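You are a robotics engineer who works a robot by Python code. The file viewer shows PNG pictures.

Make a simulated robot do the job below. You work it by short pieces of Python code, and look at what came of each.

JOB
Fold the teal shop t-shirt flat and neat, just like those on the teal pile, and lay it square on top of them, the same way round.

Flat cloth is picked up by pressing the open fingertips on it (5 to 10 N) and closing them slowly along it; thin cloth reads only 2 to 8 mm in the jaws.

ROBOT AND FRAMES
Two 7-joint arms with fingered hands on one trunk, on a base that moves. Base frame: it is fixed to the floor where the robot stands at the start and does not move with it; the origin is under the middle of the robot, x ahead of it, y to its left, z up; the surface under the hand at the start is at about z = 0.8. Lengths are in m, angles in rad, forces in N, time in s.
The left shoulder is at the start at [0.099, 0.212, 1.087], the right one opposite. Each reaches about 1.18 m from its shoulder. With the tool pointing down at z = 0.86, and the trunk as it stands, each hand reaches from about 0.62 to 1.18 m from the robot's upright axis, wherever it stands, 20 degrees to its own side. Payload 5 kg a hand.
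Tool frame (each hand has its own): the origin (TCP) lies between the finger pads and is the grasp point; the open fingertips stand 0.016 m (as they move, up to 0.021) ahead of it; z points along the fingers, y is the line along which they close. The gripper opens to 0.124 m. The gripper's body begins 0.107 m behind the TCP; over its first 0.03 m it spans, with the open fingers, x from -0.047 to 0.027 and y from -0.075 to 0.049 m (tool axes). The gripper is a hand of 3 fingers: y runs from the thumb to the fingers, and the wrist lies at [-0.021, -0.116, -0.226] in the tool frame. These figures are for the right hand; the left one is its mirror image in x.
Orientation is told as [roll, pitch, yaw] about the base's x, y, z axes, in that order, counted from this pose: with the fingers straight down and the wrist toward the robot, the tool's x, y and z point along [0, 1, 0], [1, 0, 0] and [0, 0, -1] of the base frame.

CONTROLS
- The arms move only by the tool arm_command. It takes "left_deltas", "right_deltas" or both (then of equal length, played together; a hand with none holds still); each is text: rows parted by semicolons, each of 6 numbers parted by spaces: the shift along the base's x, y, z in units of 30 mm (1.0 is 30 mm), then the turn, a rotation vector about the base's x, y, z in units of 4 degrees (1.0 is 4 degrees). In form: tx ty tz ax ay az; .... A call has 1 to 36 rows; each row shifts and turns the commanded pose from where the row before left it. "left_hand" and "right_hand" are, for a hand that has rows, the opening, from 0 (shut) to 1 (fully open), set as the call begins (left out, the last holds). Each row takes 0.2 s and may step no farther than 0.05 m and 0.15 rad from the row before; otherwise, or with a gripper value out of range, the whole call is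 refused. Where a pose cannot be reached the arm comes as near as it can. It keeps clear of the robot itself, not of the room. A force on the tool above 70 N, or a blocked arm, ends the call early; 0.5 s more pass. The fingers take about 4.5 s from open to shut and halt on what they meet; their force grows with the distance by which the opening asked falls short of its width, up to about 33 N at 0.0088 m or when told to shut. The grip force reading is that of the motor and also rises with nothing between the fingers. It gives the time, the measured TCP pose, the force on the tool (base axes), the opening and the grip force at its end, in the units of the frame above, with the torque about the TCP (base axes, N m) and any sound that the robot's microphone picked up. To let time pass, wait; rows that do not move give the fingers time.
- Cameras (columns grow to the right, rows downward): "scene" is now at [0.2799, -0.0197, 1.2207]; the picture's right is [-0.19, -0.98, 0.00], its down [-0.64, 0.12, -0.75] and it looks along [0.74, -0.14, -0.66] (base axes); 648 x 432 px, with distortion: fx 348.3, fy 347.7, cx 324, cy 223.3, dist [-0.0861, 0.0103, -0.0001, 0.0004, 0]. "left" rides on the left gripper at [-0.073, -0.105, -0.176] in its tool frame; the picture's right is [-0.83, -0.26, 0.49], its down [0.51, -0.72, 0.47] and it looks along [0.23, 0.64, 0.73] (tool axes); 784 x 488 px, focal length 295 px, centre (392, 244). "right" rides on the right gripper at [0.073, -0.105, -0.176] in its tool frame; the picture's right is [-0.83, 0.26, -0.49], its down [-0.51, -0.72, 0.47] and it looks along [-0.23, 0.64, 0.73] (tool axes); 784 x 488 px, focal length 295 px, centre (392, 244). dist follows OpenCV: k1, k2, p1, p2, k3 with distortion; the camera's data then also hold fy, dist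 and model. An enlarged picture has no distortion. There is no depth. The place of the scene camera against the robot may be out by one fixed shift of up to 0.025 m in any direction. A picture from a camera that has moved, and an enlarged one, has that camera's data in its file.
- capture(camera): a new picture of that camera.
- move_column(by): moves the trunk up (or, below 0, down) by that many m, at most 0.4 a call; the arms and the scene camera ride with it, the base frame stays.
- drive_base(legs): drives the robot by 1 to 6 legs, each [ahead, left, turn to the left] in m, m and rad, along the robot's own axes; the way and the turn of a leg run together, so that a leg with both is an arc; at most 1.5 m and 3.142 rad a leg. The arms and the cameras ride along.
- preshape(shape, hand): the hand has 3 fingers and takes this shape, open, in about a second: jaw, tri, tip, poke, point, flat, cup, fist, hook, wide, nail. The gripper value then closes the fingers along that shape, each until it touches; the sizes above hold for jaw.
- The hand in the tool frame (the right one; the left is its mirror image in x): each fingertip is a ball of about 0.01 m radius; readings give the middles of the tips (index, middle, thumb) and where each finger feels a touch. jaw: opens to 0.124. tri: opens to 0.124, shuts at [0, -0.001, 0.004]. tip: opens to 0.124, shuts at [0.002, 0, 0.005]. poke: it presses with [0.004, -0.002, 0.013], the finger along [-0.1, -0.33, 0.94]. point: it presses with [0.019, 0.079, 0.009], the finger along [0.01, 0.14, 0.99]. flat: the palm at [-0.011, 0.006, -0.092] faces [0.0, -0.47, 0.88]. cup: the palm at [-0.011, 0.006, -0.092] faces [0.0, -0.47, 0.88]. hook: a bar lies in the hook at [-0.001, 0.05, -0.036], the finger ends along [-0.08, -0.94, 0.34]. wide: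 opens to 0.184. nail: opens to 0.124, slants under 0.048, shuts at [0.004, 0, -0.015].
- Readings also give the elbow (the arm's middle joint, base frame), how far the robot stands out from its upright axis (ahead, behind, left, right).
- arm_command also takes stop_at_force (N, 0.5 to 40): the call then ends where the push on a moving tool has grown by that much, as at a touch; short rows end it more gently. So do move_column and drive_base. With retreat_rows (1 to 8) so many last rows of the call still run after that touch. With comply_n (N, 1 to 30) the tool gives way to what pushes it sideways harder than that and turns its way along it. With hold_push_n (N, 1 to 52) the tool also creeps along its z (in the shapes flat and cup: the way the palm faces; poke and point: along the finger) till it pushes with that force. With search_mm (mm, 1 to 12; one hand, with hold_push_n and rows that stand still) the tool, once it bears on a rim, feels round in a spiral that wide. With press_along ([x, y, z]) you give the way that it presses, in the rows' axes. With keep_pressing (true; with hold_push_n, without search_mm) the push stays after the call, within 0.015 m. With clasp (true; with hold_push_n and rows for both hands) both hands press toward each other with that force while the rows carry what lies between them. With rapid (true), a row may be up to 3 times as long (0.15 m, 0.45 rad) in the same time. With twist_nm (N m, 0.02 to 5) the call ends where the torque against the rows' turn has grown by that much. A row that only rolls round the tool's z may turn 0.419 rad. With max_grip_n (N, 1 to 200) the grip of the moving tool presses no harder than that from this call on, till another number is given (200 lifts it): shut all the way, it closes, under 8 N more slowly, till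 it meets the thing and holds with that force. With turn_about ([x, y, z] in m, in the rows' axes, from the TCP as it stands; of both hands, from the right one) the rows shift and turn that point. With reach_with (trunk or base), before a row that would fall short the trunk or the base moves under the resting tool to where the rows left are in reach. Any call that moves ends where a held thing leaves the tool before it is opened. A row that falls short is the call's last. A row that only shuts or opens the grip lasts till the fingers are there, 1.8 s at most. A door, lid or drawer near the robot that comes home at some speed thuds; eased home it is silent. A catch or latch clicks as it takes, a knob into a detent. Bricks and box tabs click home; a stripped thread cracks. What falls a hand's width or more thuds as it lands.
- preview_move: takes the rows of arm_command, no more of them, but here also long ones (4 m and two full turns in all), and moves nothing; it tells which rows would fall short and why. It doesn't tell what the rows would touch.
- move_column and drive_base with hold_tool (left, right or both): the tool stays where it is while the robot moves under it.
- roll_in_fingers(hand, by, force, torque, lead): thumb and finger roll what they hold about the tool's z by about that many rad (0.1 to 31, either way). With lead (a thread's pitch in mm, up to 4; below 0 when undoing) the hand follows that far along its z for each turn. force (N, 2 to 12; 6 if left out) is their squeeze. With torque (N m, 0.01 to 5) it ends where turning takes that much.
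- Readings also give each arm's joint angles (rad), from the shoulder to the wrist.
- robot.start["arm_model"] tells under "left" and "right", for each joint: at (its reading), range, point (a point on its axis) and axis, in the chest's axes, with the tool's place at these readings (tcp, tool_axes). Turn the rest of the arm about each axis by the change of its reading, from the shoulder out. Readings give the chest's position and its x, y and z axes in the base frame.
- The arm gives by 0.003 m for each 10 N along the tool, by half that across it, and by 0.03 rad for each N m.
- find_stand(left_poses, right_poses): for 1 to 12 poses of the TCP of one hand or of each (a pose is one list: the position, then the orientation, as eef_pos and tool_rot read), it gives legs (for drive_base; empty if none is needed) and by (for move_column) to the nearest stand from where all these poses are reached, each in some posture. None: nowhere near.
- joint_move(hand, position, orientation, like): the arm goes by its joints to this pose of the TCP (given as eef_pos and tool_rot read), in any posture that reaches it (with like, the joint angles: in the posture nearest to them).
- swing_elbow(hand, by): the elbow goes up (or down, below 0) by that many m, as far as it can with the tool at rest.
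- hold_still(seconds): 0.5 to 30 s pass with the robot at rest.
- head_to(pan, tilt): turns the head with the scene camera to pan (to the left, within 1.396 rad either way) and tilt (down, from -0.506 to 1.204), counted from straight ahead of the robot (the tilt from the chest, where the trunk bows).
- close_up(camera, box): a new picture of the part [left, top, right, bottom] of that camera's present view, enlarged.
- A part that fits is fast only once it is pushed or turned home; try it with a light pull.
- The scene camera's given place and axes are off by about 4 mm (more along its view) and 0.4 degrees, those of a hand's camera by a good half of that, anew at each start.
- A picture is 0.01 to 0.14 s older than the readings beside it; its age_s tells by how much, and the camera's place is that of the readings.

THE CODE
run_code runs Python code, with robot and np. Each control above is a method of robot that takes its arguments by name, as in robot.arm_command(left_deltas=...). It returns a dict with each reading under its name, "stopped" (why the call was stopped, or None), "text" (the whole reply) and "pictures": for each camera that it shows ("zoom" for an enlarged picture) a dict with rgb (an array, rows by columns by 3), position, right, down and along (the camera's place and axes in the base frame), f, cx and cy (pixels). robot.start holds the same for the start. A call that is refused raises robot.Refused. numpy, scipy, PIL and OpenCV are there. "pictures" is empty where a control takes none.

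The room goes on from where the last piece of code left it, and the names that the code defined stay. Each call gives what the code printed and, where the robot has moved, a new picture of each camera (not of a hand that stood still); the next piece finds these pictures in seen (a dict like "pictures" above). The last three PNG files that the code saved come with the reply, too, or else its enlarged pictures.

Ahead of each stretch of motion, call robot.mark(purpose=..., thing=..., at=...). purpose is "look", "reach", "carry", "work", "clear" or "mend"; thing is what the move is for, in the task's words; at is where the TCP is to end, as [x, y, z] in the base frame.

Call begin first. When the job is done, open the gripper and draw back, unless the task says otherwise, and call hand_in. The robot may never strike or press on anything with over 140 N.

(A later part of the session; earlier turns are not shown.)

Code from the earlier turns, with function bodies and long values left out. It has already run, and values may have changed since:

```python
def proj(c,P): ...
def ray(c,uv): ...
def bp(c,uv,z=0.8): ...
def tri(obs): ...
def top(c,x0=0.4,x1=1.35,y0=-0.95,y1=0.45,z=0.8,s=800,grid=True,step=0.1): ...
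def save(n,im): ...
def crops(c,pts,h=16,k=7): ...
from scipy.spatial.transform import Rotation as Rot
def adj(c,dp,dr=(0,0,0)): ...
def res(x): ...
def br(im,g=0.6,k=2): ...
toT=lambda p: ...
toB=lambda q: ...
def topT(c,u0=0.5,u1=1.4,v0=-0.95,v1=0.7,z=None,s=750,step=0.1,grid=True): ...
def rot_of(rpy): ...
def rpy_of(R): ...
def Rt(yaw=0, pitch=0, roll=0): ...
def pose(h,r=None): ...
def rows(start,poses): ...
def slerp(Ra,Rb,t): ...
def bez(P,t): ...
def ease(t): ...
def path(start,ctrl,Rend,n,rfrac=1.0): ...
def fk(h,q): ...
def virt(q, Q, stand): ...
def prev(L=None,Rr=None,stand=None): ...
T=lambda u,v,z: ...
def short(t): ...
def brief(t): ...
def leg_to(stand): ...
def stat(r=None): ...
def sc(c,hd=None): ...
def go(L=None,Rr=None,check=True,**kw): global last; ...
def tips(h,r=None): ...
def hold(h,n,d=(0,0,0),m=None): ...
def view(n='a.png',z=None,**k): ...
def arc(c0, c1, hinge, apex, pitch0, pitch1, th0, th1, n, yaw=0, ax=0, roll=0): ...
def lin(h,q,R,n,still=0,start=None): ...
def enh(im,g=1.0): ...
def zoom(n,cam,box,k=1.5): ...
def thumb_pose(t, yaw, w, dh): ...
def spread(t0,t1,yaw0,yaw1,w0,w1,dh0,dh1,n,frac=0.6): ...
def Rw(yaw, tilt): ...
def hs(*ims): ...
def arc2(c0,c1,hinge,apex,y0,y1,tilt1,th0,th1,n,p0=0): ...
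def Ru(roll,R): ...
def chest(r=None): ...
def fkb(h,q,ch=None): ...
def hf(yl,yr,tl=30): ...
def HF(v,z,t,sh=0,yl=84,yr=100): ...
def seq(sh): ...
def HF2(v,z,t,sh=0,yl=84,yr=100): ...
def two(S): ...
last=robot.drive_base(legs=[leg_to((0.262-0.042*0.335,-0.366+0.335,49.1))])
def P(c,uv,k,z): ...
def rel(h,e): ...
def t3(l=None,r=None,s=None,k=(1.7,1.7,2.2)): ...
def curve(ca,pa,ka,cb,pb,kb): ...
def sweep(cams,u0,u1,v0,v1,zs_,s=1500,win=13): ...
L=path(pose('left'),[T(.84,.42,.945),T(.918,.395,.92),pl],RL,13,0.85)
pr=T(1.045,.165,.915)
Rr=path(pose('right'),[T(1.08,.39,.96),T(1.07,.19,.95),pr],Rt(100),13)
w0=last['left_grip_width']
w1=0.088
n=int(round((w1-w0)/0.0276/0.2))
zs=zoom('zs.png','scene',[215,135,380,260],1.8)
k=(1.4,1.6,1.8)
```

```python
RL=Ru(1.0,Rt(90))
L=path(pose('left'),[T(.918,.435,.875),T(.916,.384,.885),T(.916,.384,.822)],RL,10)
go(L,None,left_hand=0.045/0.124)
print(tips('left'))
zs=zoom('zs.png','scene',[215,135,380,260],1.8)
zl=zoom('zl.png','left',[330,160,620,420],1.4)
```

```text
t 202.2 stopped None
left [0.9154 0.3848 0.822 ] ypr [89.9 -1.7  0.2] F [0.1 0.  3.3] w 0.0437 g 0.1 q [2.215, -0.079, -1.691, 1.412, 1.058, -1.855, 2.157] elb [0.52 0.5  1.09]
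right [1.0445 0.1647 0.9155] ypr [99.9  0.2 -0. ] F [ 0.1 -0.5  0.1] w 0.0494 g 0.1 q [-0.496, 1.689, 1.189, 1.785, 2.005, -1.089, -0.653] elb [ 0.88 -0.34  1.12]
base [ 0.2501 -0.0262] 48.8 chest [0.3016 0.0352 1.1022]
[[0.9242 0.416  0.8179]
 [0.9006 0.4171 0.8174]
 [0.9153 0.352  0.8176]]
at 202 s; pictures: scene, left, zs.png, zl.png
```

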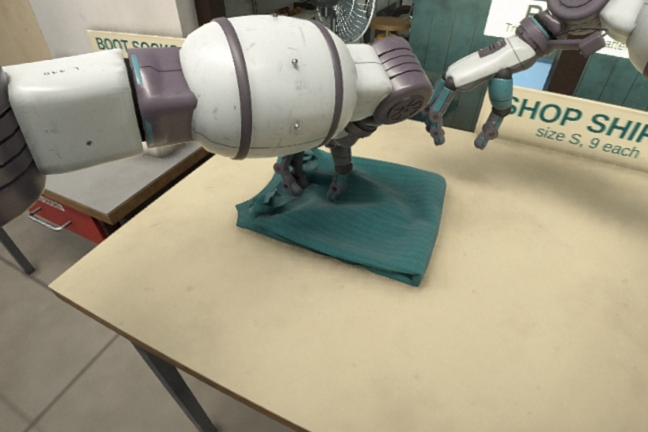

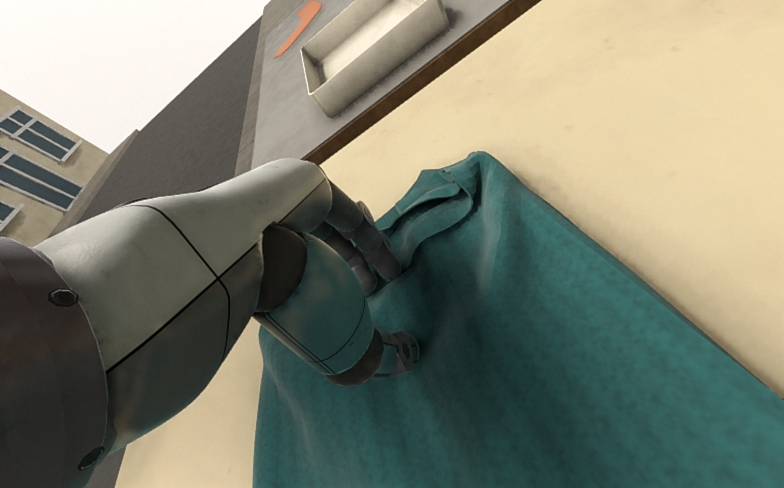

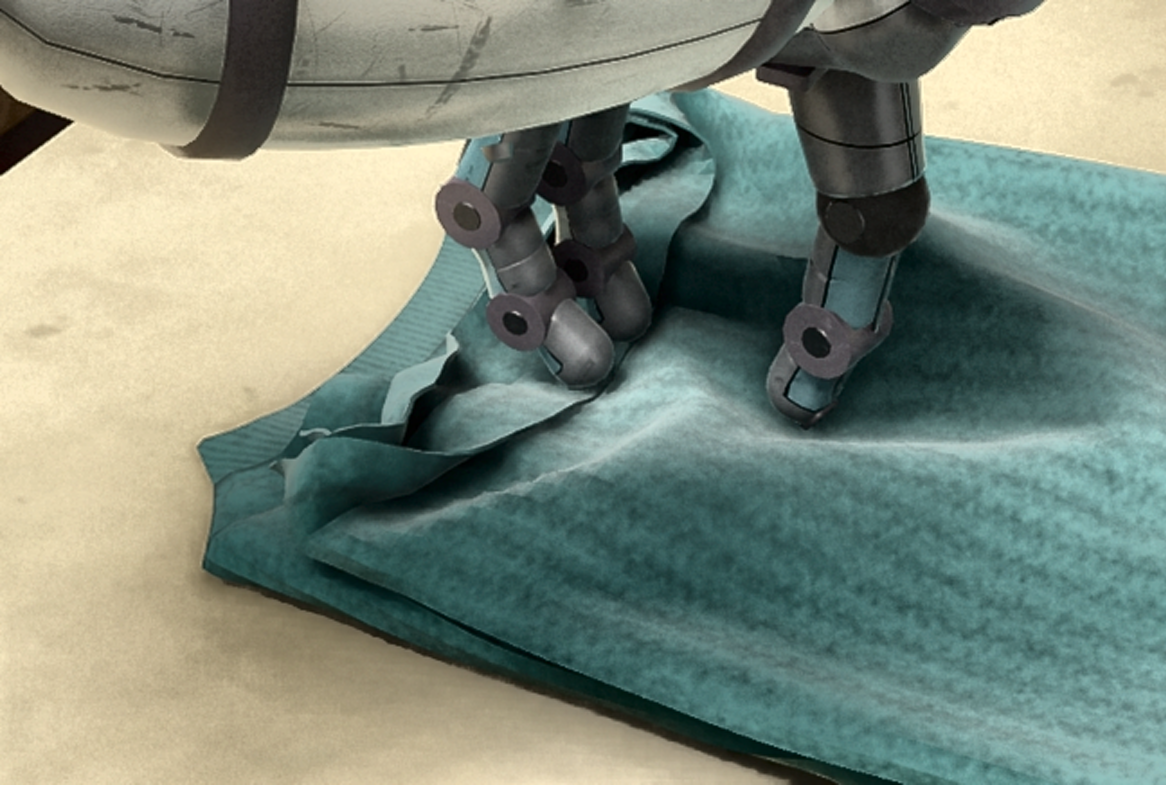

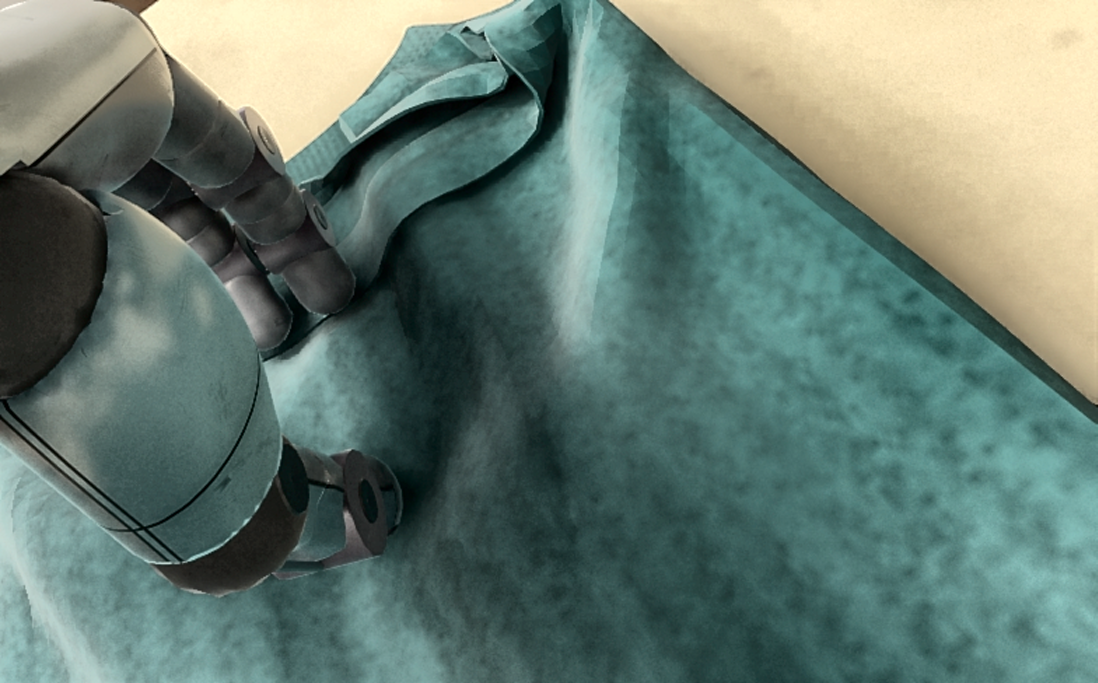

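```python
w0=last['left_grip_width'];w1=0.116
n=int(round((w1-w0)/0.0276/0.2))
p,R=pose('left')
L=[(p+toB((0,(w1-w0)/2*min(1,(i+1)/n),0)),slerp(R,Ru(0.3,Rt(90)),min(1,(i+1)/5))) for i in range(n+1)]
go(L,None,hold_push_n=4,left_hand=w1/0.124)
print(tips('left'))
zl=zoom('zl.png','left',[330,160,620,420],1.4)
zs=zoom('zs.png','scene',[215,135,380,260],1.8)
```

```text
t 205.3 stopped None
left [0.9171 0.4203 0.817 ] ypr [89.9  0.5 -0.1] F [-0.1 -2.3  3.8] w 0.1102 g 0.0 q [2.201, -0.03, -1.676, 1.391, 1.049, -1.808, 2.101] elb [0.51 0.51 1.09]
right [1.0447 0.1648 0.9152] ypr [99.9  0.2 -0. ] F [-0.1 -0.4  0.1] w 0.0494 g 0.0 q [-0.496, 1.689, 1.189, 1.785, 2.005, -1.089, -0.653] elb [ 0.88 -0.34  1.12]
base [ 0.2501 -0.0262] 48.8 chest [0.3018 0.0354 1.1021]
[[0.9264 0.4874 0.811 ]
 [0.9007 0.489  0.8119]
 [0.9172 0.3526 0.8163]]
at 205 s; pictures: scene, left, zl.png, zs.png
```

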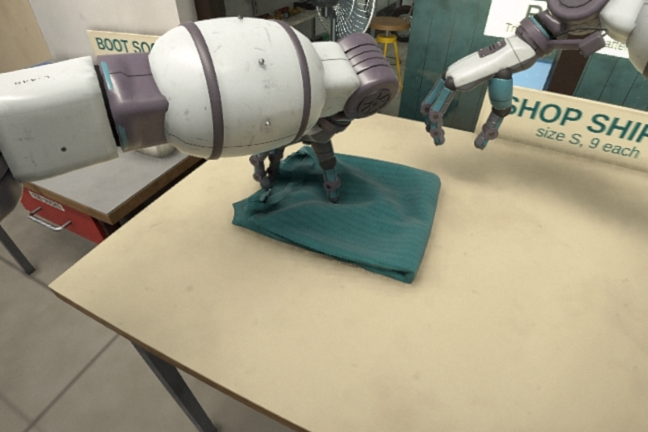

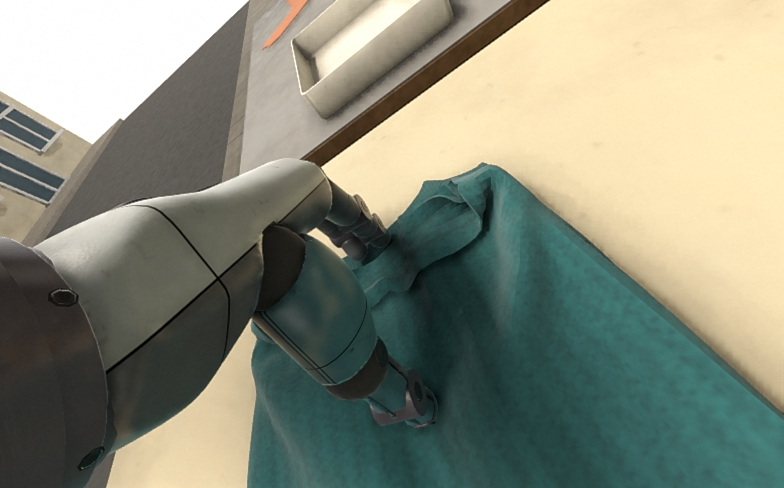

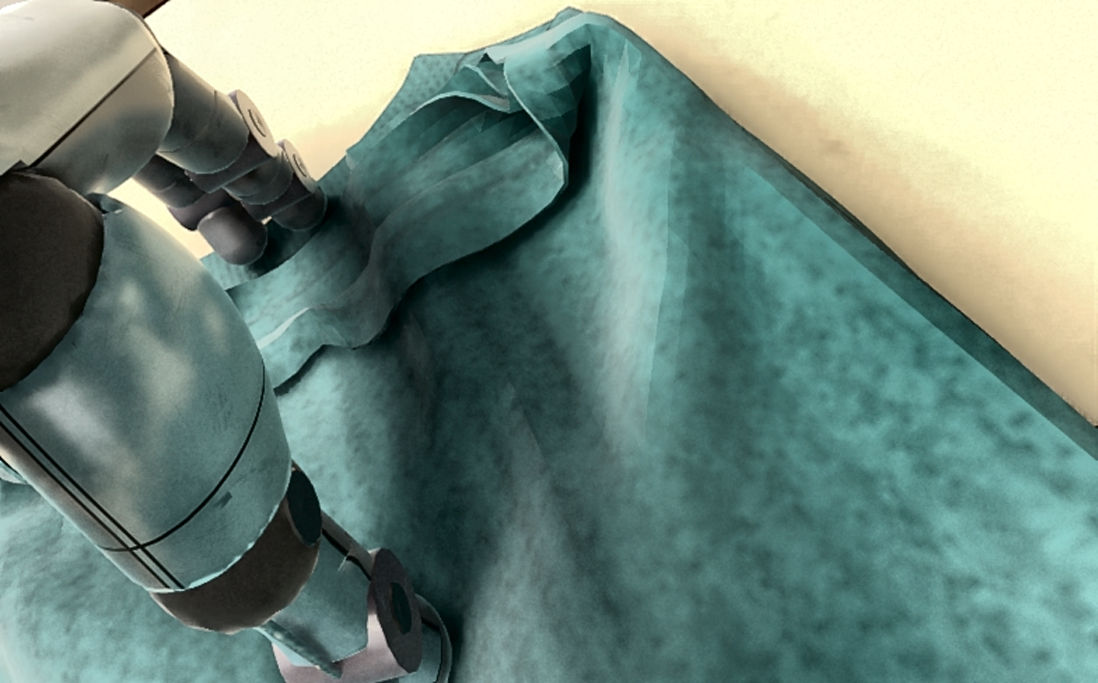

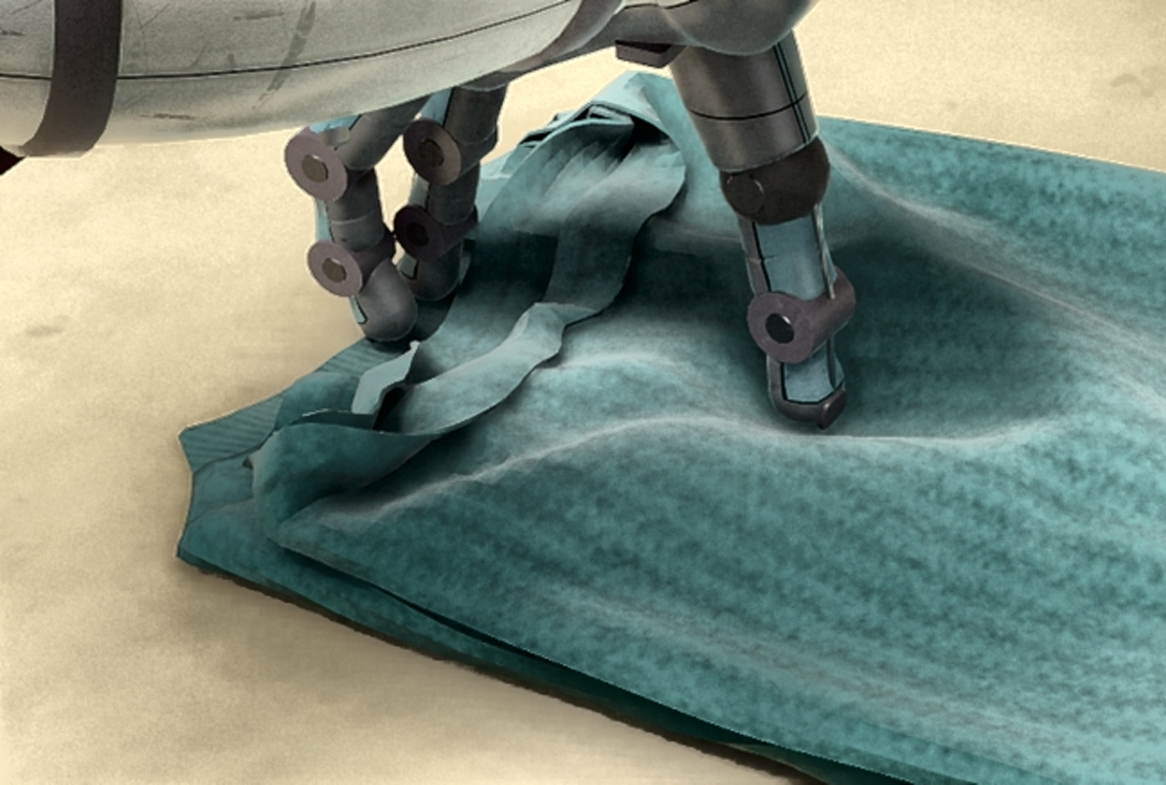

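```python
zr=zoom('zr.png','right',[80,120,420,360],1.6)
zs=zoom('zs.png','scene',[330,140,470,300],1.8)
view('a.png',z=0.81,u0=0.7,u1=1.2,v0=0.05,v1=0.6,s=1600)
```

```text
at 205 s; pictures: zr.png, zs.png, a.png
```

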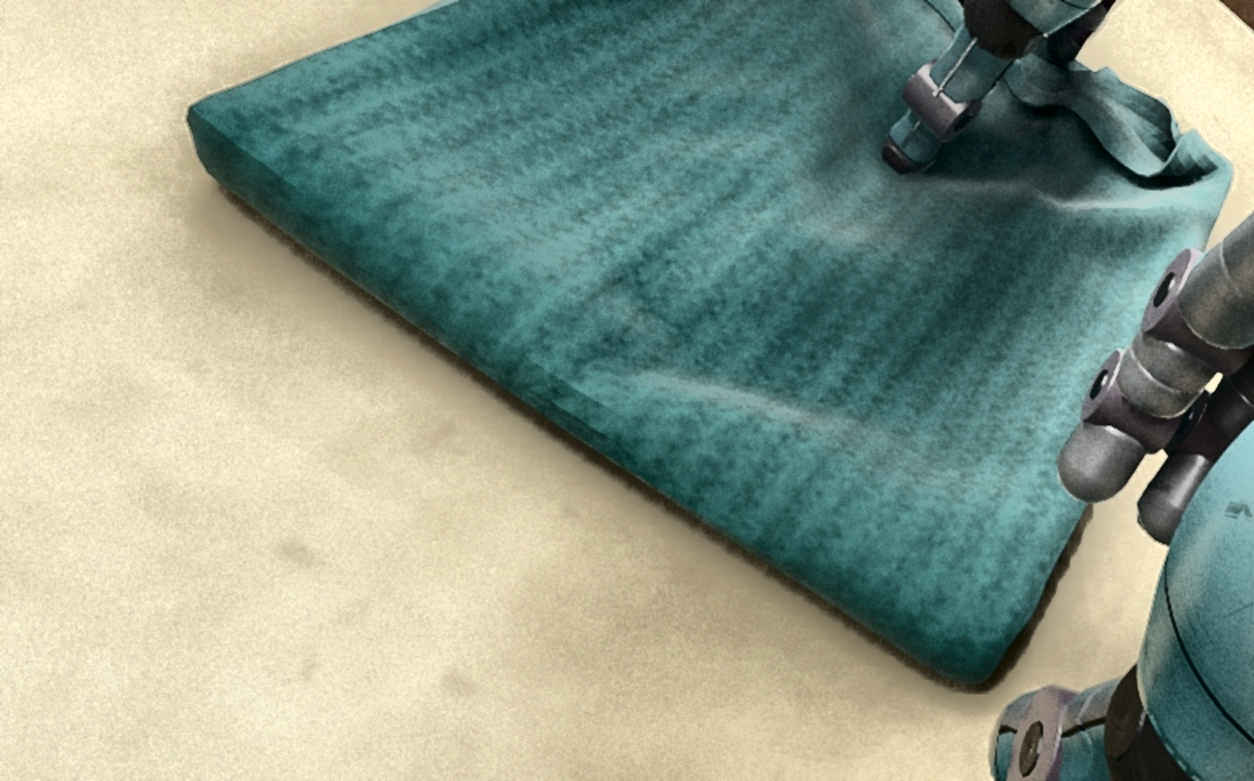

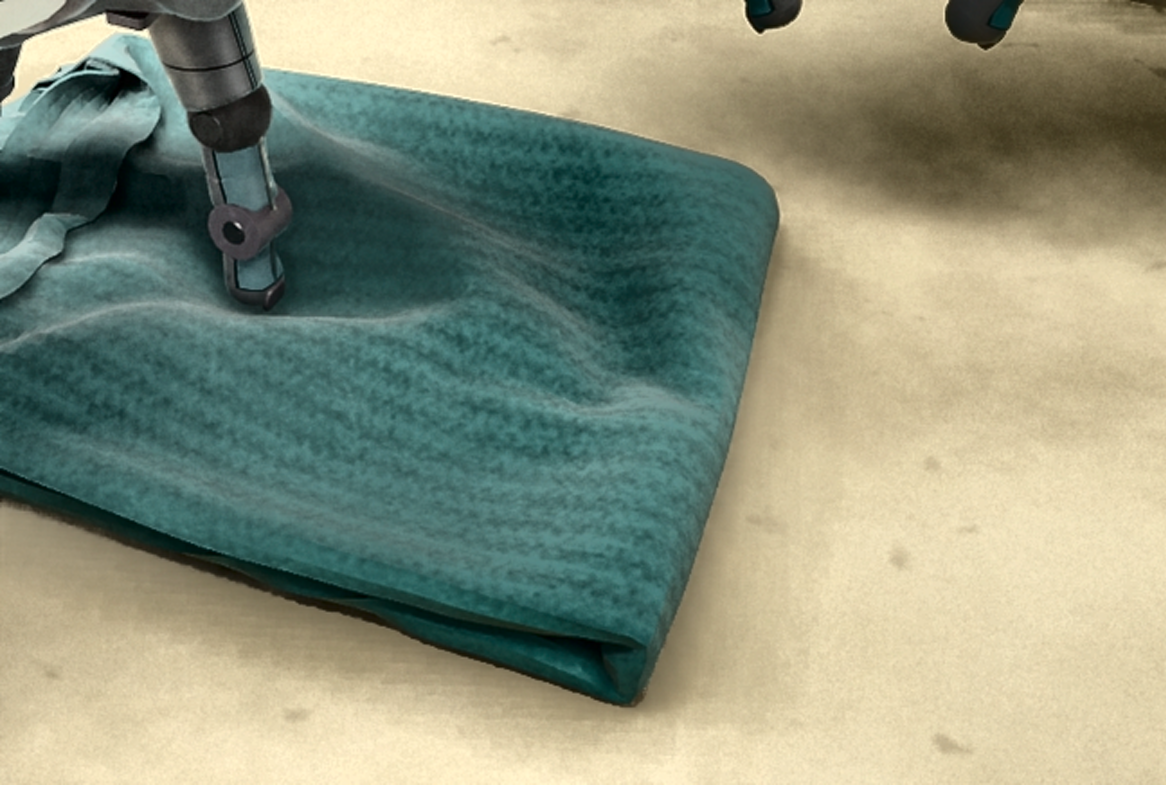

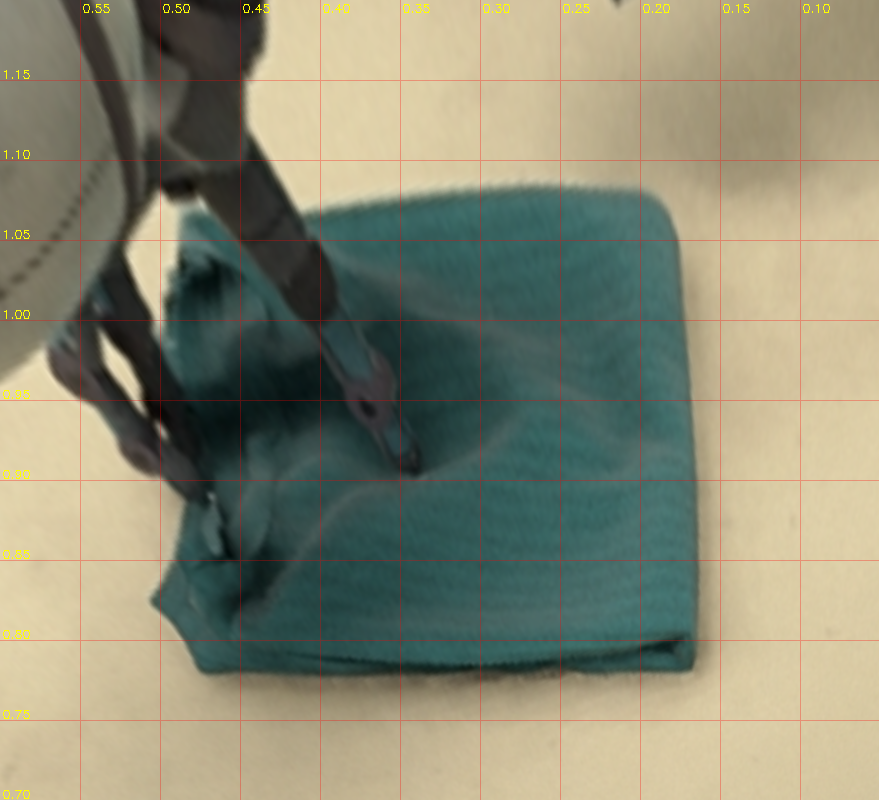

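```python
k=(1,1.6,1.8)
print('near top',*t3(None,(190,108),(648,645),k),'near bottom',*t3(None,(213,175),(632,705),k))
for z in(.808,.815):print(z,[P(zr,p,1.6,z)[:2] for p in((215,175),(420,325),(620,460),(800,580),(950,678),(985,683),(1040,600),(1085,510))])
sp=robot.capture(camera='scene')['pictures']['scene']
print(last['text'][:3000])
```

```text
near top [0.7898 0.1685 0.8274] [0.0018 0.0018] near bottom [0.79   0.1689 0.7998] [0.0023 0.0023]
0.808 [array([0.796 , 0.1682]), array([0.8618, 0.1687]), array([0.9275, 0.172 ]), array([0.9906, 0.1755]), array([1.0462, 0.1792]), array([1.0568, 0.1849]), array([1.0589, 0.2213]), array([1.0566, 0.2639])]
0.815 [array([0.8008, 0.1652]), array([0.865 , 0.1657]), array([0.9291, 0.1689]), array([0.9906, 0.1724]), array([1.0449, 0.176 ]), array([1.0552, 0.1815]), array([1.0572, 0.2171]), array([1.055 , 0.2585])]
time: 205.3
left_eef_pos: [1.0057, 0.0791, 0.817]
left_tool_rot: [-0.002, 0.009, 1.218]
left_wrist_force: [-0.9, -2.1, 3.8]
left_wrist_torque: [-0.22, 0.03, 0.0]
left_grip_width: 0.1102
left_grasp_force: 0.0
left_shape: jaw
left_fingertips: [[-0.0092, 0.0672, 0.0054], [0.0165, 0.0688, 0.0044], [-0.0002, -0.0676, 0.0013]]
left_joint angles: [2.201, -0.03, -1.676, 1.391, 1.049, -1.808, 2.101]
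left_elbow: [0.652, 0.3081, 1.087]
right_eef_pos: [1.0376, -0.2046, 0.9152]
right_tool_rot: [0.0, 0.003, 1.393]
right_wrist_force: [-0.2, -0.4, 0.1]
right_wrist_torque: [0.05, -0.03, -0.01]
right_grip_width: 0.0494
right_grasp_force: 0.0
right_shape: jaw
right_fingertips: [[0.0094, 0.0338, 0.0049], [-0.0154, 0.0347, 0.0039], [0.0005, -0.0361, 0.0031]]
right_joint angles: [-0.496, 1.689, 1.189, 1.785, 2.005, -1.089, -0.653]
right_elbow: [0.713, -0.6209, 1.117]
left joints allow a turn about the tool's z of: [4.538, -1.222]
trunk travel left (down, up): [-0.28, 0.284]
robot x, y, heading: [0.2258, -0.1106, 0.501]
stands out: [0.85, 0.3, 0.28, 0.76]
chest position: [0.2955, -0.0706, 1.1021]
chest axes: [[0.7109, 0.3875, -0.587], [-0.4786, 0.878, -0.0001], [0.5153, 0.281, 0.8096]]
head pan, tilt: [-0.421, 0.721]
at 205 s; pictures: none, as the robot has not moved
```

```python
SEP=0.212
def pair(u,v,z,yaw,tilt=0,yl=-8,yr=8,sep=None):
    # both hands about the middle (u,v,z); yaw = direction thumb->fingers of the pair; tilt>0: wrists toward that direction
    sep=sep or SEP
    a=np.radians(yaw);n=np.array([-np.sin(a),np.cos(a),0]);ax=Rot.from_rotvec(toB(n)*np.radians(tilt)).as_matrix()
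    c=np.array([u,v,z])
    return (T(*(c+n*sep/2)),ax@Rt(yaw+yl)),(T(*(c-n*sep/2)),ax@Rt(yaw+yr))
def vv(S,stand):
    return [tuple(virt(q,Q,stand) for q,Q in s) for s in S]
pick=[pair(.924,.19,.88,92),pair(.924,.19,.818,92)]
for top in(1.10,1.18,1.25):
    print(top,brief(prev(*two(pick+[pair(.924,.2,1.0,92),pair(.924,.2,top,92)]))))
for top in(1.25,):
  for tl in(0,-15,-30):
    print(top,tl,brief(prev(*two(pick+[pair(.924,.2,1.0,92),pair(.924,.2,top,92,tl)]))))
print(toT(pair(.924,.19,.88,92)[0][0]),toT(pair(.924,.19,.88,92)[1][0]), toT(pair(1,0,1,0,30)[0][1][:,2]))
```

```text
1.1 OK
1.18 OK
1.25 OK
1.25 0 OK
1.25 -15 l:row 4 (row 4: joint 1, 6 at its end (1 is at the shoulder); short by 0.069 m and 0.07
1.25 -30 l:row 4 (row 4: joint 1, 6 at its end (1 is at the shoulder); short by 0.109 m and 0.22
[0.8181 0.1863 0.88  ] [1.0299 0.1937 0.88  ] [-0.5    0.    -0.866]
at 205 s; pictures: scene
```

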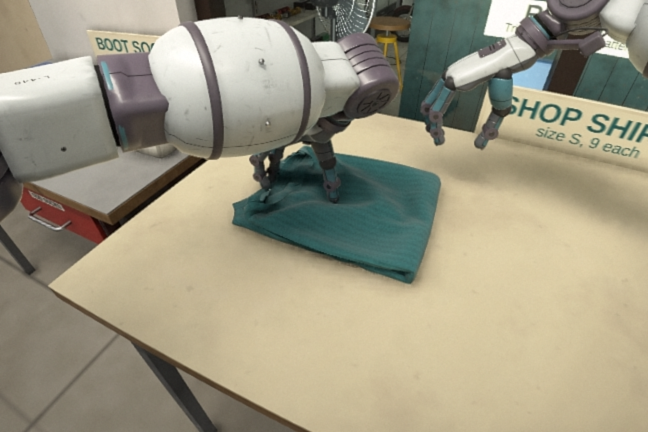

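```python
def drape(tl,vc=-.525,u0=.86):
    return [pair(u0,vc,1.25,0,0),pair(u0+.03,vc,1.19,0,3),pair(.98,vc,1.11,0,tl*.3),pair(1.10,vc,.98,0,tl*.7),pair(1.19,vc,.885,0,tl),pair(1.23,vc,.92,0,tl),pair(1.2,vc,1.0,0,10)]
lift=pick+[pair(.924,.2,1.0,92),pair(.924,.2,1.25,92)]
for st in((.26,-.40,0),(.26,-.40,-10),(.26,-.42,10),(.22,-.42,-8),(.18,-.45,-5),(.15,-.525,0)):
  for tl in(25,40):
    print(st,tl,brief(prev(*two(lift+vv(drape(tl),st)))))
```

```text
(0.26, -0.4, 0) 25 r:row 10 (row 10: joint 2 at its end (1 is at the shoulder); short by 0.054 m and 0.0 r
(0.26, -0.4, 0) 40 l:row 10 (row 10: the arm is stretched; short by 0.037 m and 0.0 rad; another posture o | r:row 9, 10, 11 (row 9: joint 2 at its end (1 is at the shoulder); short by 0.065 m and
(0.26, -0.4, -10) 25 r:row 8, 9, 10, 11 (row 8: joint 2 at its end (1 is at the shoulder); short by 0.025 m 
(0.26, -0.4, -10) 40 r:row 8, 9, 10, 11 (row 8: joint 2 at its end (1 is at the shoulder); short by 0.071 m 
(0.26, -0.42, 10) 25 OK
(0.26, -0.42, 10) 40 l:row 9, 10, 11 (row 9: the arm is stretched; short by 0.023 m and 0.035 rad; another p | r:row 10 (row 10: joint 2 at its end (1 is at the shoulder); short by 0.018 m and 0.0 r
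(0.22, -0.42, -8) 25 r:row 8, 9, 10, 11 (row 8: joint 2 at its end (1 is at the shoulder); short by 0.057 m 
(0.22, -0.42, -8) 40 l:row 10 (row 10: the arm is stretched; short by 0.043 m and 0.0 rad; another posture o | r:row 8, 9, 10, 11 (row 8: joint 2 at its end (1 is at the shoulder); short by 0.1 m an
(0.18, -0.45, -5) 25 l:row 10 (row 10: the arm is stretched; short by 0.02 m and 0.0 rad; another posture of | r:row 8, 9, 10, 11 (row 8: joint 2 at its end (1 is at the shoulder); short by 0.083 m 
(0.18, -0.45, -5) 40 l:row 9, 10, 11 (row 9: the arm is stretched; short by 0.037 m and 0.052 rad; another p | r:row 8, 9, 10, 11 (row 8: joint 2 at its end (1 is at the shoulder); short by 0.122 m 
(0.15, -0.525, 0) 25 l:row 9, 10, 11 (row 9: the arm is stretched; short by 0.015 m and 0.017 rad; another p | r:row 8, 9, 10, 11 (row 8: joint 2 at its end (1 is at the shoulder); short by 0.106 m 
(0.15, -0.525, 0) 40 l:row 9, 10, 11 (row 9: the arm is stretched; short by 0.078 m and 0.122 rad; another p | r:row 8, 9, 10, 11 (row 8: joint 2 at its end (1 is at the shoulder); short by 0.144 m
at 205 s; pictures: scene
```

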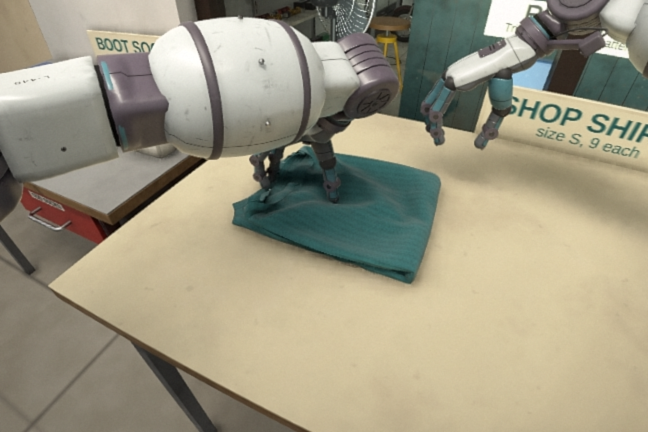

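```python
eL=(T(.818,.176,.862),Rt(86));eR=(T(1.030,.187,.862),Rt(98))
p=pose('left')[0]
a=[(p+toB((0,0,.014)),pose('left')[1]),(p+toB((-.001,-.001,.034)),pose('left')[1])]
L=a+path(a[-1],[a[-1][0]+toB((-.01,-.02,.08)),T(.82,.19,.94),eL[0]],eL[1],14)
Rr=[pose('right')]*6+path(pose('right'),[T(1.035,.183,.90),eR[0]],eR[1],10)
robot.mark(purpose='reach',thing='folded edge of the teal t-shirt',at=[float(x) for x in T(.818,.176,.818)])
go(L,Rr,left_hand=0.025/0.124,right_hand=0.025/0.124)
print(tips('left'),tips('right'))
zs=zoom('zs.png','scene',[215,120,470,300],1.8)
```

```text
t 209.0 stopped None
left [0.8172 0.1767 0.859 ] ypr [86.1 -0.5  0.2] F [-0.6 -0.3 -0.9] w 0.0259 g 0.1 q [2.353, -0.23, -1.691, 1.742, 1.354, -1.957, 2.567] elb [0.56 0.43 1.16]
right [1.0304 0.1871 0.8618] ypr [98.4 -0.1 -0.2] F [-0.  -0.2 -0.1] w 0.025 g 0.1 q [-0.557, 1.709, 1.133, 1.829, 1.958, -0.944, -0.609] elb [ 0.89 -0.33  1.11]
base [ 0.2501 -0.0262] 48.8 chest [0.3022 0.0357 1.1031]
[[0.8287 0.1985 0.8541]
 [0.8039 0.1998 0.8558]
 [0.8157 0.1543 0.8555]] [[1.0182 0.2073 0.8564]
 [1.0431 0.212  0.8563]
 [1.0341 0.1636 0.8587]]
at 209 s; pictures: scene, right, left, zs.png
```

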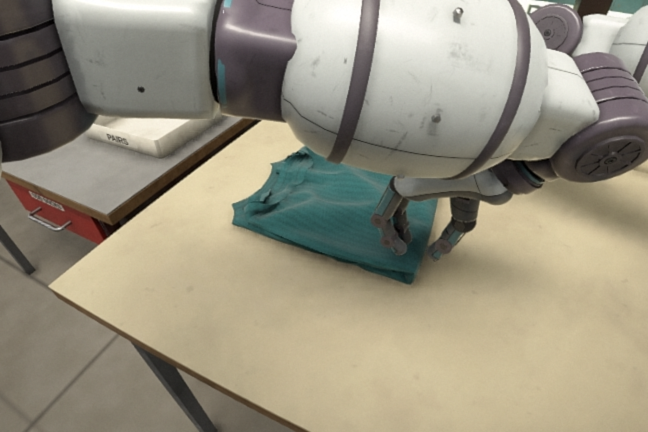

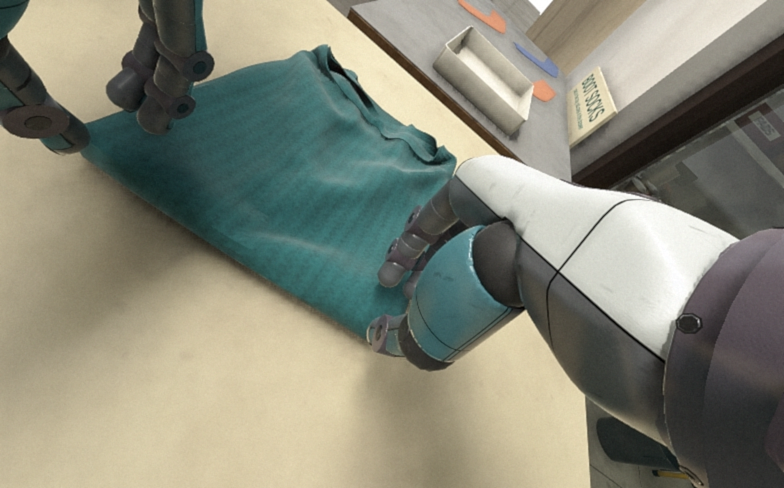

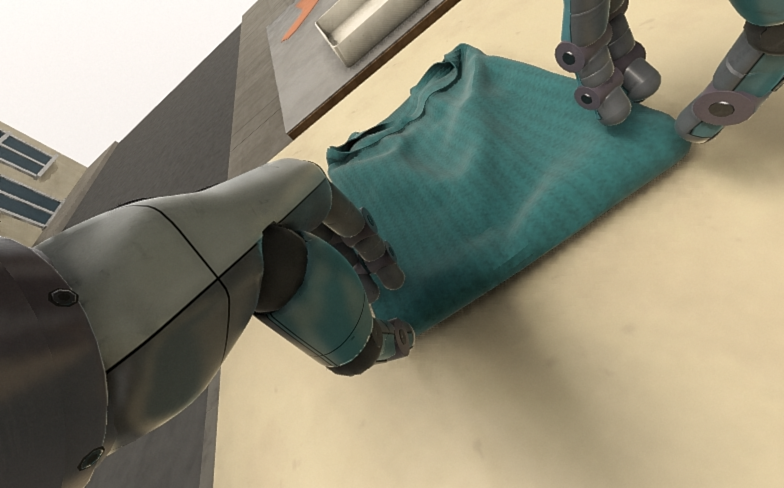

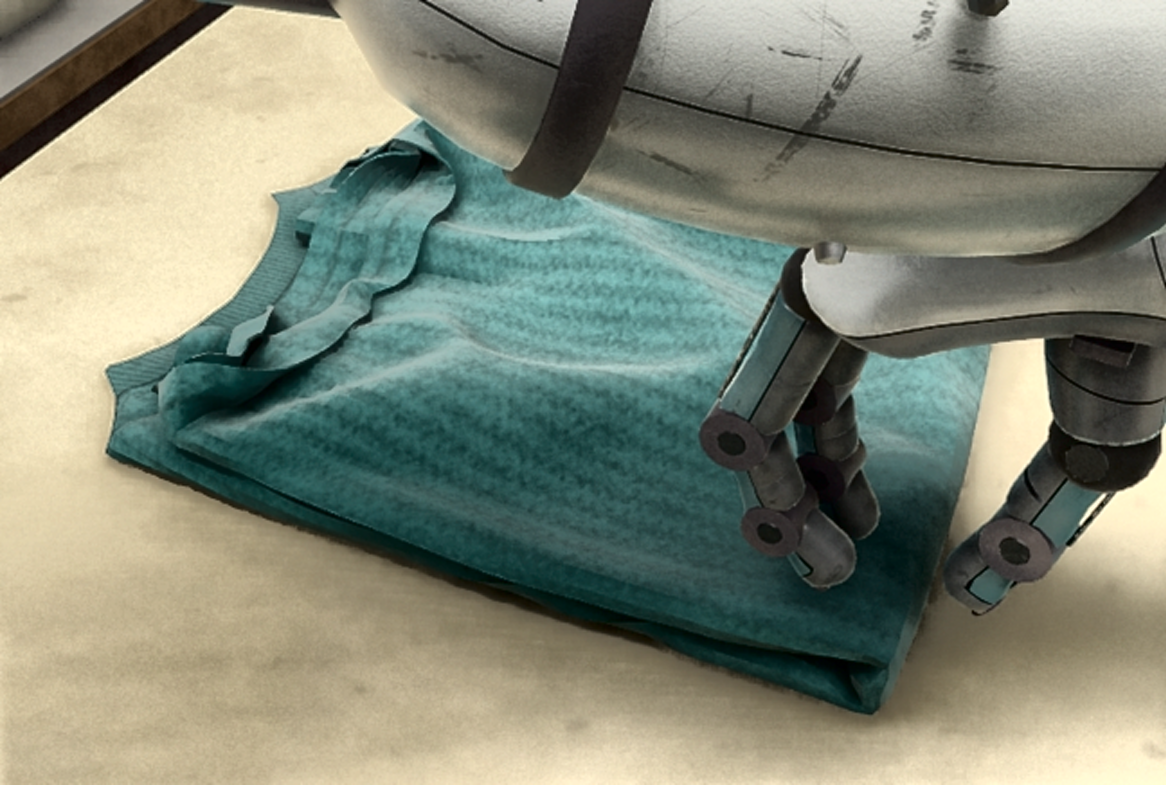

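```python
for tl in(4,3,2,0):
    eL=(T(.818,.1735,.822),Ru(tl,Rt(86)));eR=(T(1.030,.1845,.822),Ru(tl,Rt(98)))
    L=path(pose('left'),[eL[0]],eL[1],6);Rr=path(pose('right'),[eR[0]],eR[1],6)
    b=brief(prev(L,Rr));print(tl,b)
    if b=='OK':break
go(L,Rr)
go(hold('left',4),hold('right',4),hold_push_n=6)
print(tips('left'),tips('right'))
zl=zoom('zl.png','left',[560,50,760,200],1.3)
zr=zoom('zr.png','right',[20,50,220,200],1.3)
zs=zoom('zs.png','scene',[360,210,470,300],1.5)
```

```text
4 OK
t 210.7 stopped None
left [0.8179 0.1733 0.8232] ypr [86.1 -4.   0. ] F [-0.4 -0.3  0.9] w 0.0257 g 0.0 q [2.274, -0.265, -1.731, 1.726, 1.26, -2.005, 2.588] elb [0.57 0.42 1.12]
right [1.03   0.1837 0.8232] ypr [98.  -4.  -0.8] F [ 0.2 -0.   1.7] w 0.0252 g 0.0 q [-0.606, 1.677, 1.093, 1.838, 1.997, -0.815, -0.696] elb [ 0.88 -0.34  1.1 ]
base [ 0.25   -0.0262] 48.8 chest [0.3012 0.0353 1.1039]
t 212.2 stopped None
left [0.8182 0.1735 0.821 ] ypr [86.2 -4.2 -0. ] F [ 0.2 -0.8  4.8] w 0.0242 g 0.1 q [2.272, -0.267, -1.735, 1.724, 1.257, -2.005, 2.588] elb [0.57 0.42 1.12]
right [1.0303 0.184  0.8208] ypr [98.  -4.1 -0.8] F [-0.2 -0.6  3.3] w 0.0262 g 0.0 q [-0.609, 1.679, 1.089, 1.836, 1.998, -0.808, -0.7] elb [ 0.88 -0.34  1.1 ]
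base [ 0.2501 -0.0262] 48.8 chest [0.3011 0.0351 1.1039]
[[0.8276 0.1939 0.8183]
 [0.8044 0.1971 0.8183]
 [0.8167 0.1513 0.8161]] [[1.0182 0.2046 0.8169]
 [1.0421 0.2078 0.8177]
 [1.0338 0.1607 0.816 ]]
at 213 s; pictures: scene, right, left, zl.png, zr.png, zs.png
```

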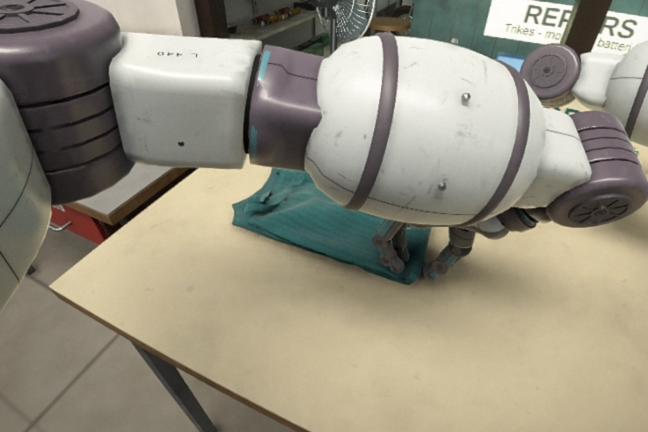

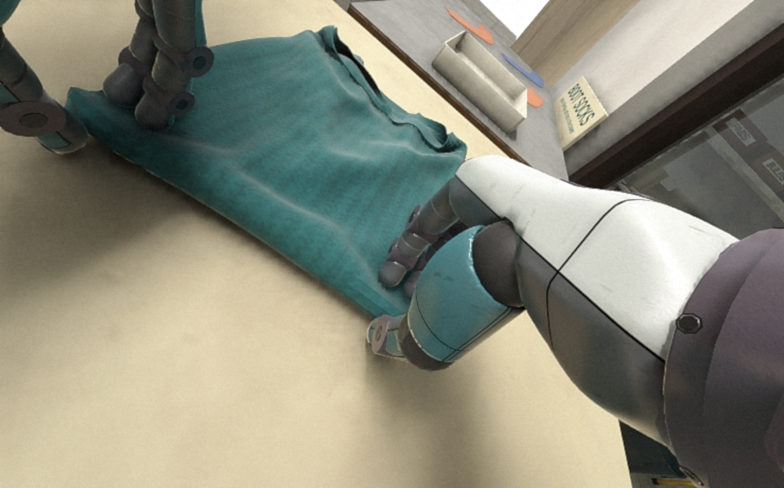

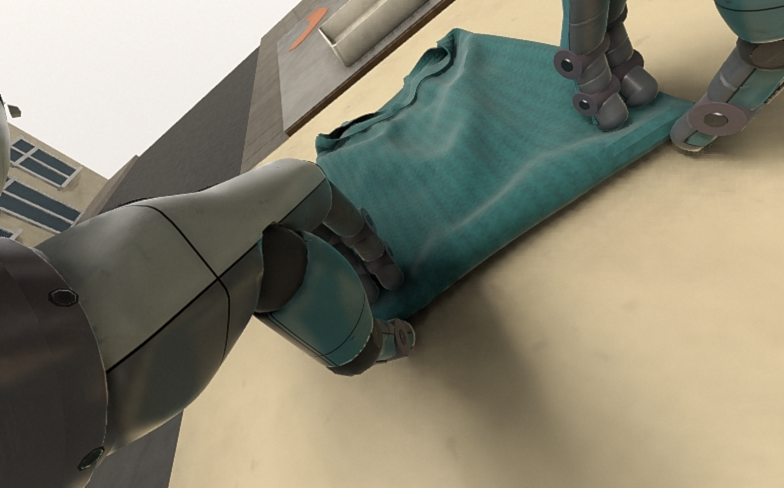

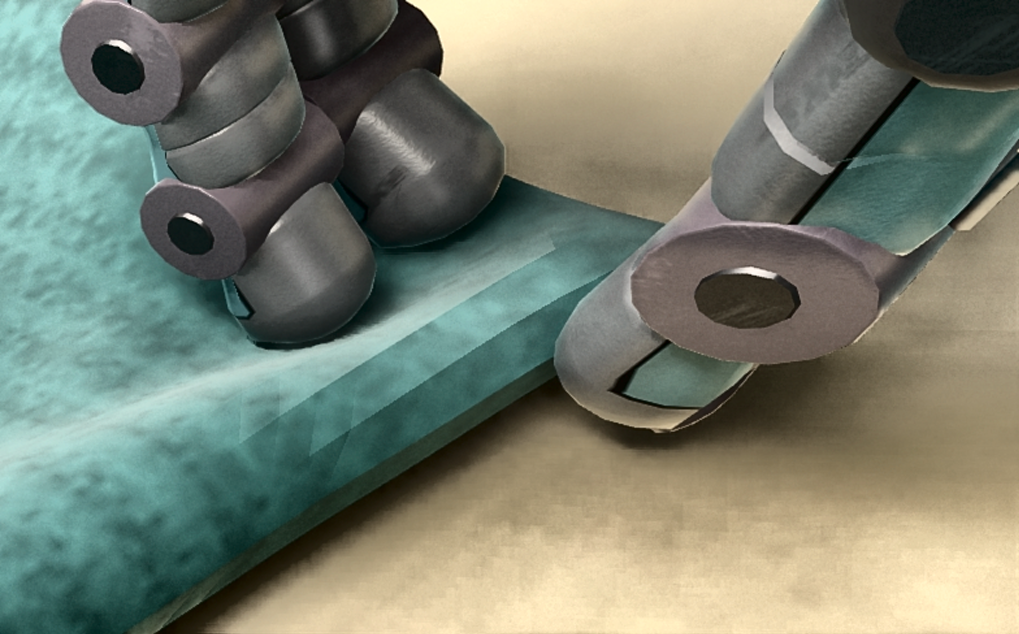

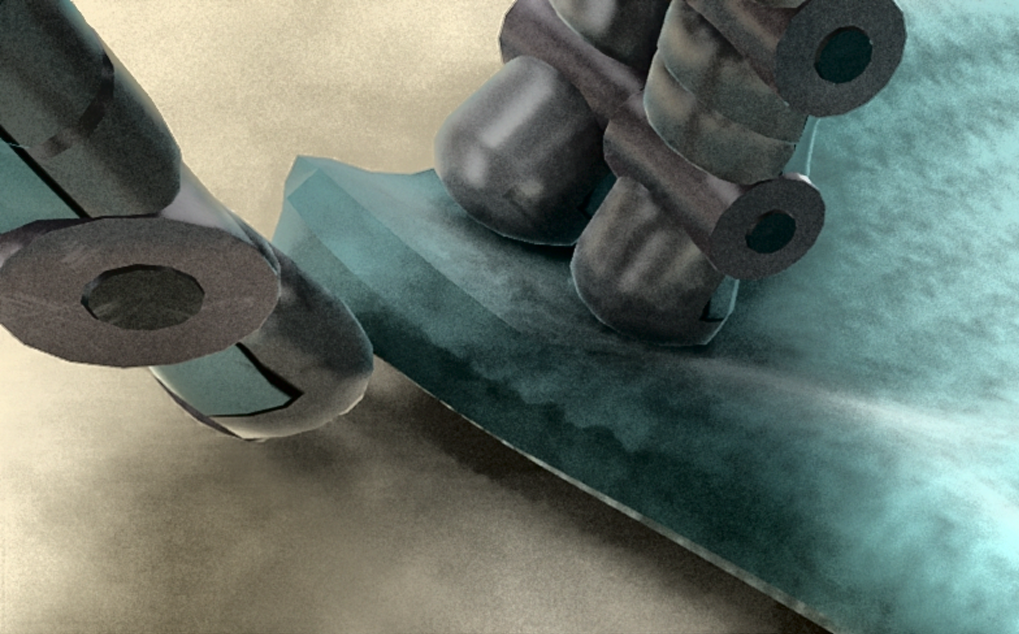

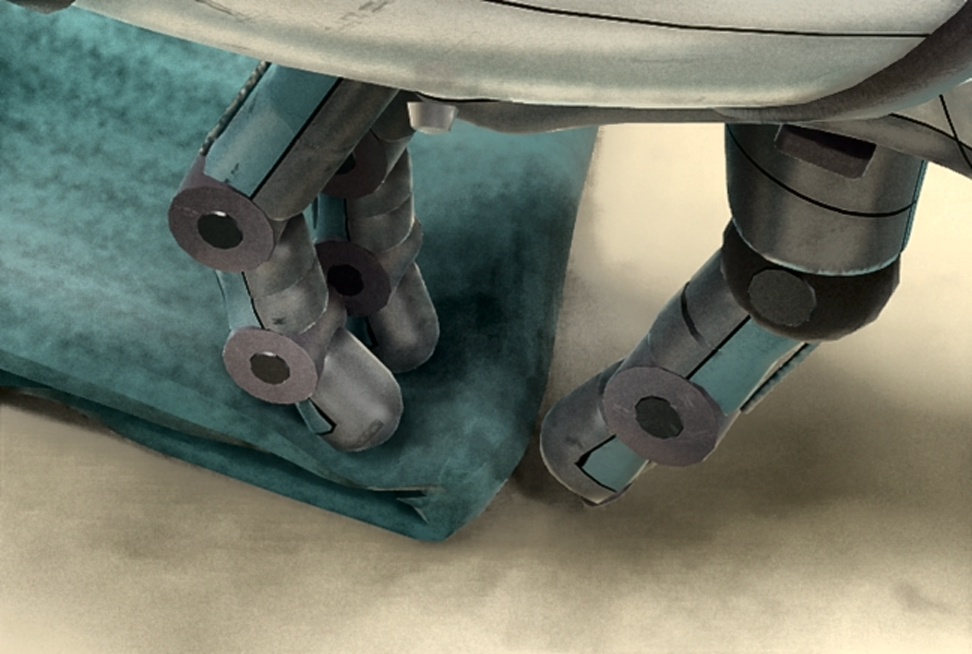

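```python
go(hold('left',9,d=(0.0008,0.011,0),m=5),hold('right',9,d=(-0.0015,0.011,0),m=5),hold_push_n=6.5,left_hand=0,right_hand=0)
print(tips('left'),tips('right'))
zl=zoom('zl.png','left',[560,50,760,200],1.3)
zr=zoom('zr.png','right',[20,50,220,200],1.3)
zs=zoom('zs.png','scene',[360,210,470,300],1.5)
```

```text
t 214.9 stopped None
left [0.8179 0.1846 0.8221] ypr [86.2 -4.1  0. ] F [-0.2  0.5  6.8] w 0.0 g 32.0 q [2.272, -0.246, -1.735, 1.731, 1.25, -2.0, 2.576] elb [0.57 0.43 1.12]
right [1.0277 0.1955 0.8208] ypr [98.  -4.1 -0.8] F [-0.7 -0.4  7.1] w 0.0 g 33.4 q [-0.609, 1.702, 1.082, 1.834, 1.995, -0.794, -0.684] elb [ 0.89 -0.33  1.11]
base [ 0.2501 -0.0262] 48.8 chest [0.3003 0.0352 1.1038]
[[0.8276 0.1912 0.8165]
 [0.8027 0.1908 0.8189]
 [0.818  0.1738 0.8175]] [[1.0197 0.2004 0.8165]
 [1.042  0.2024 0.8169]
 [1.0304 0.1821 0.8162]]
at 215 s; pictures: scene, right, left, zl.png, zr.png, zs.png
```

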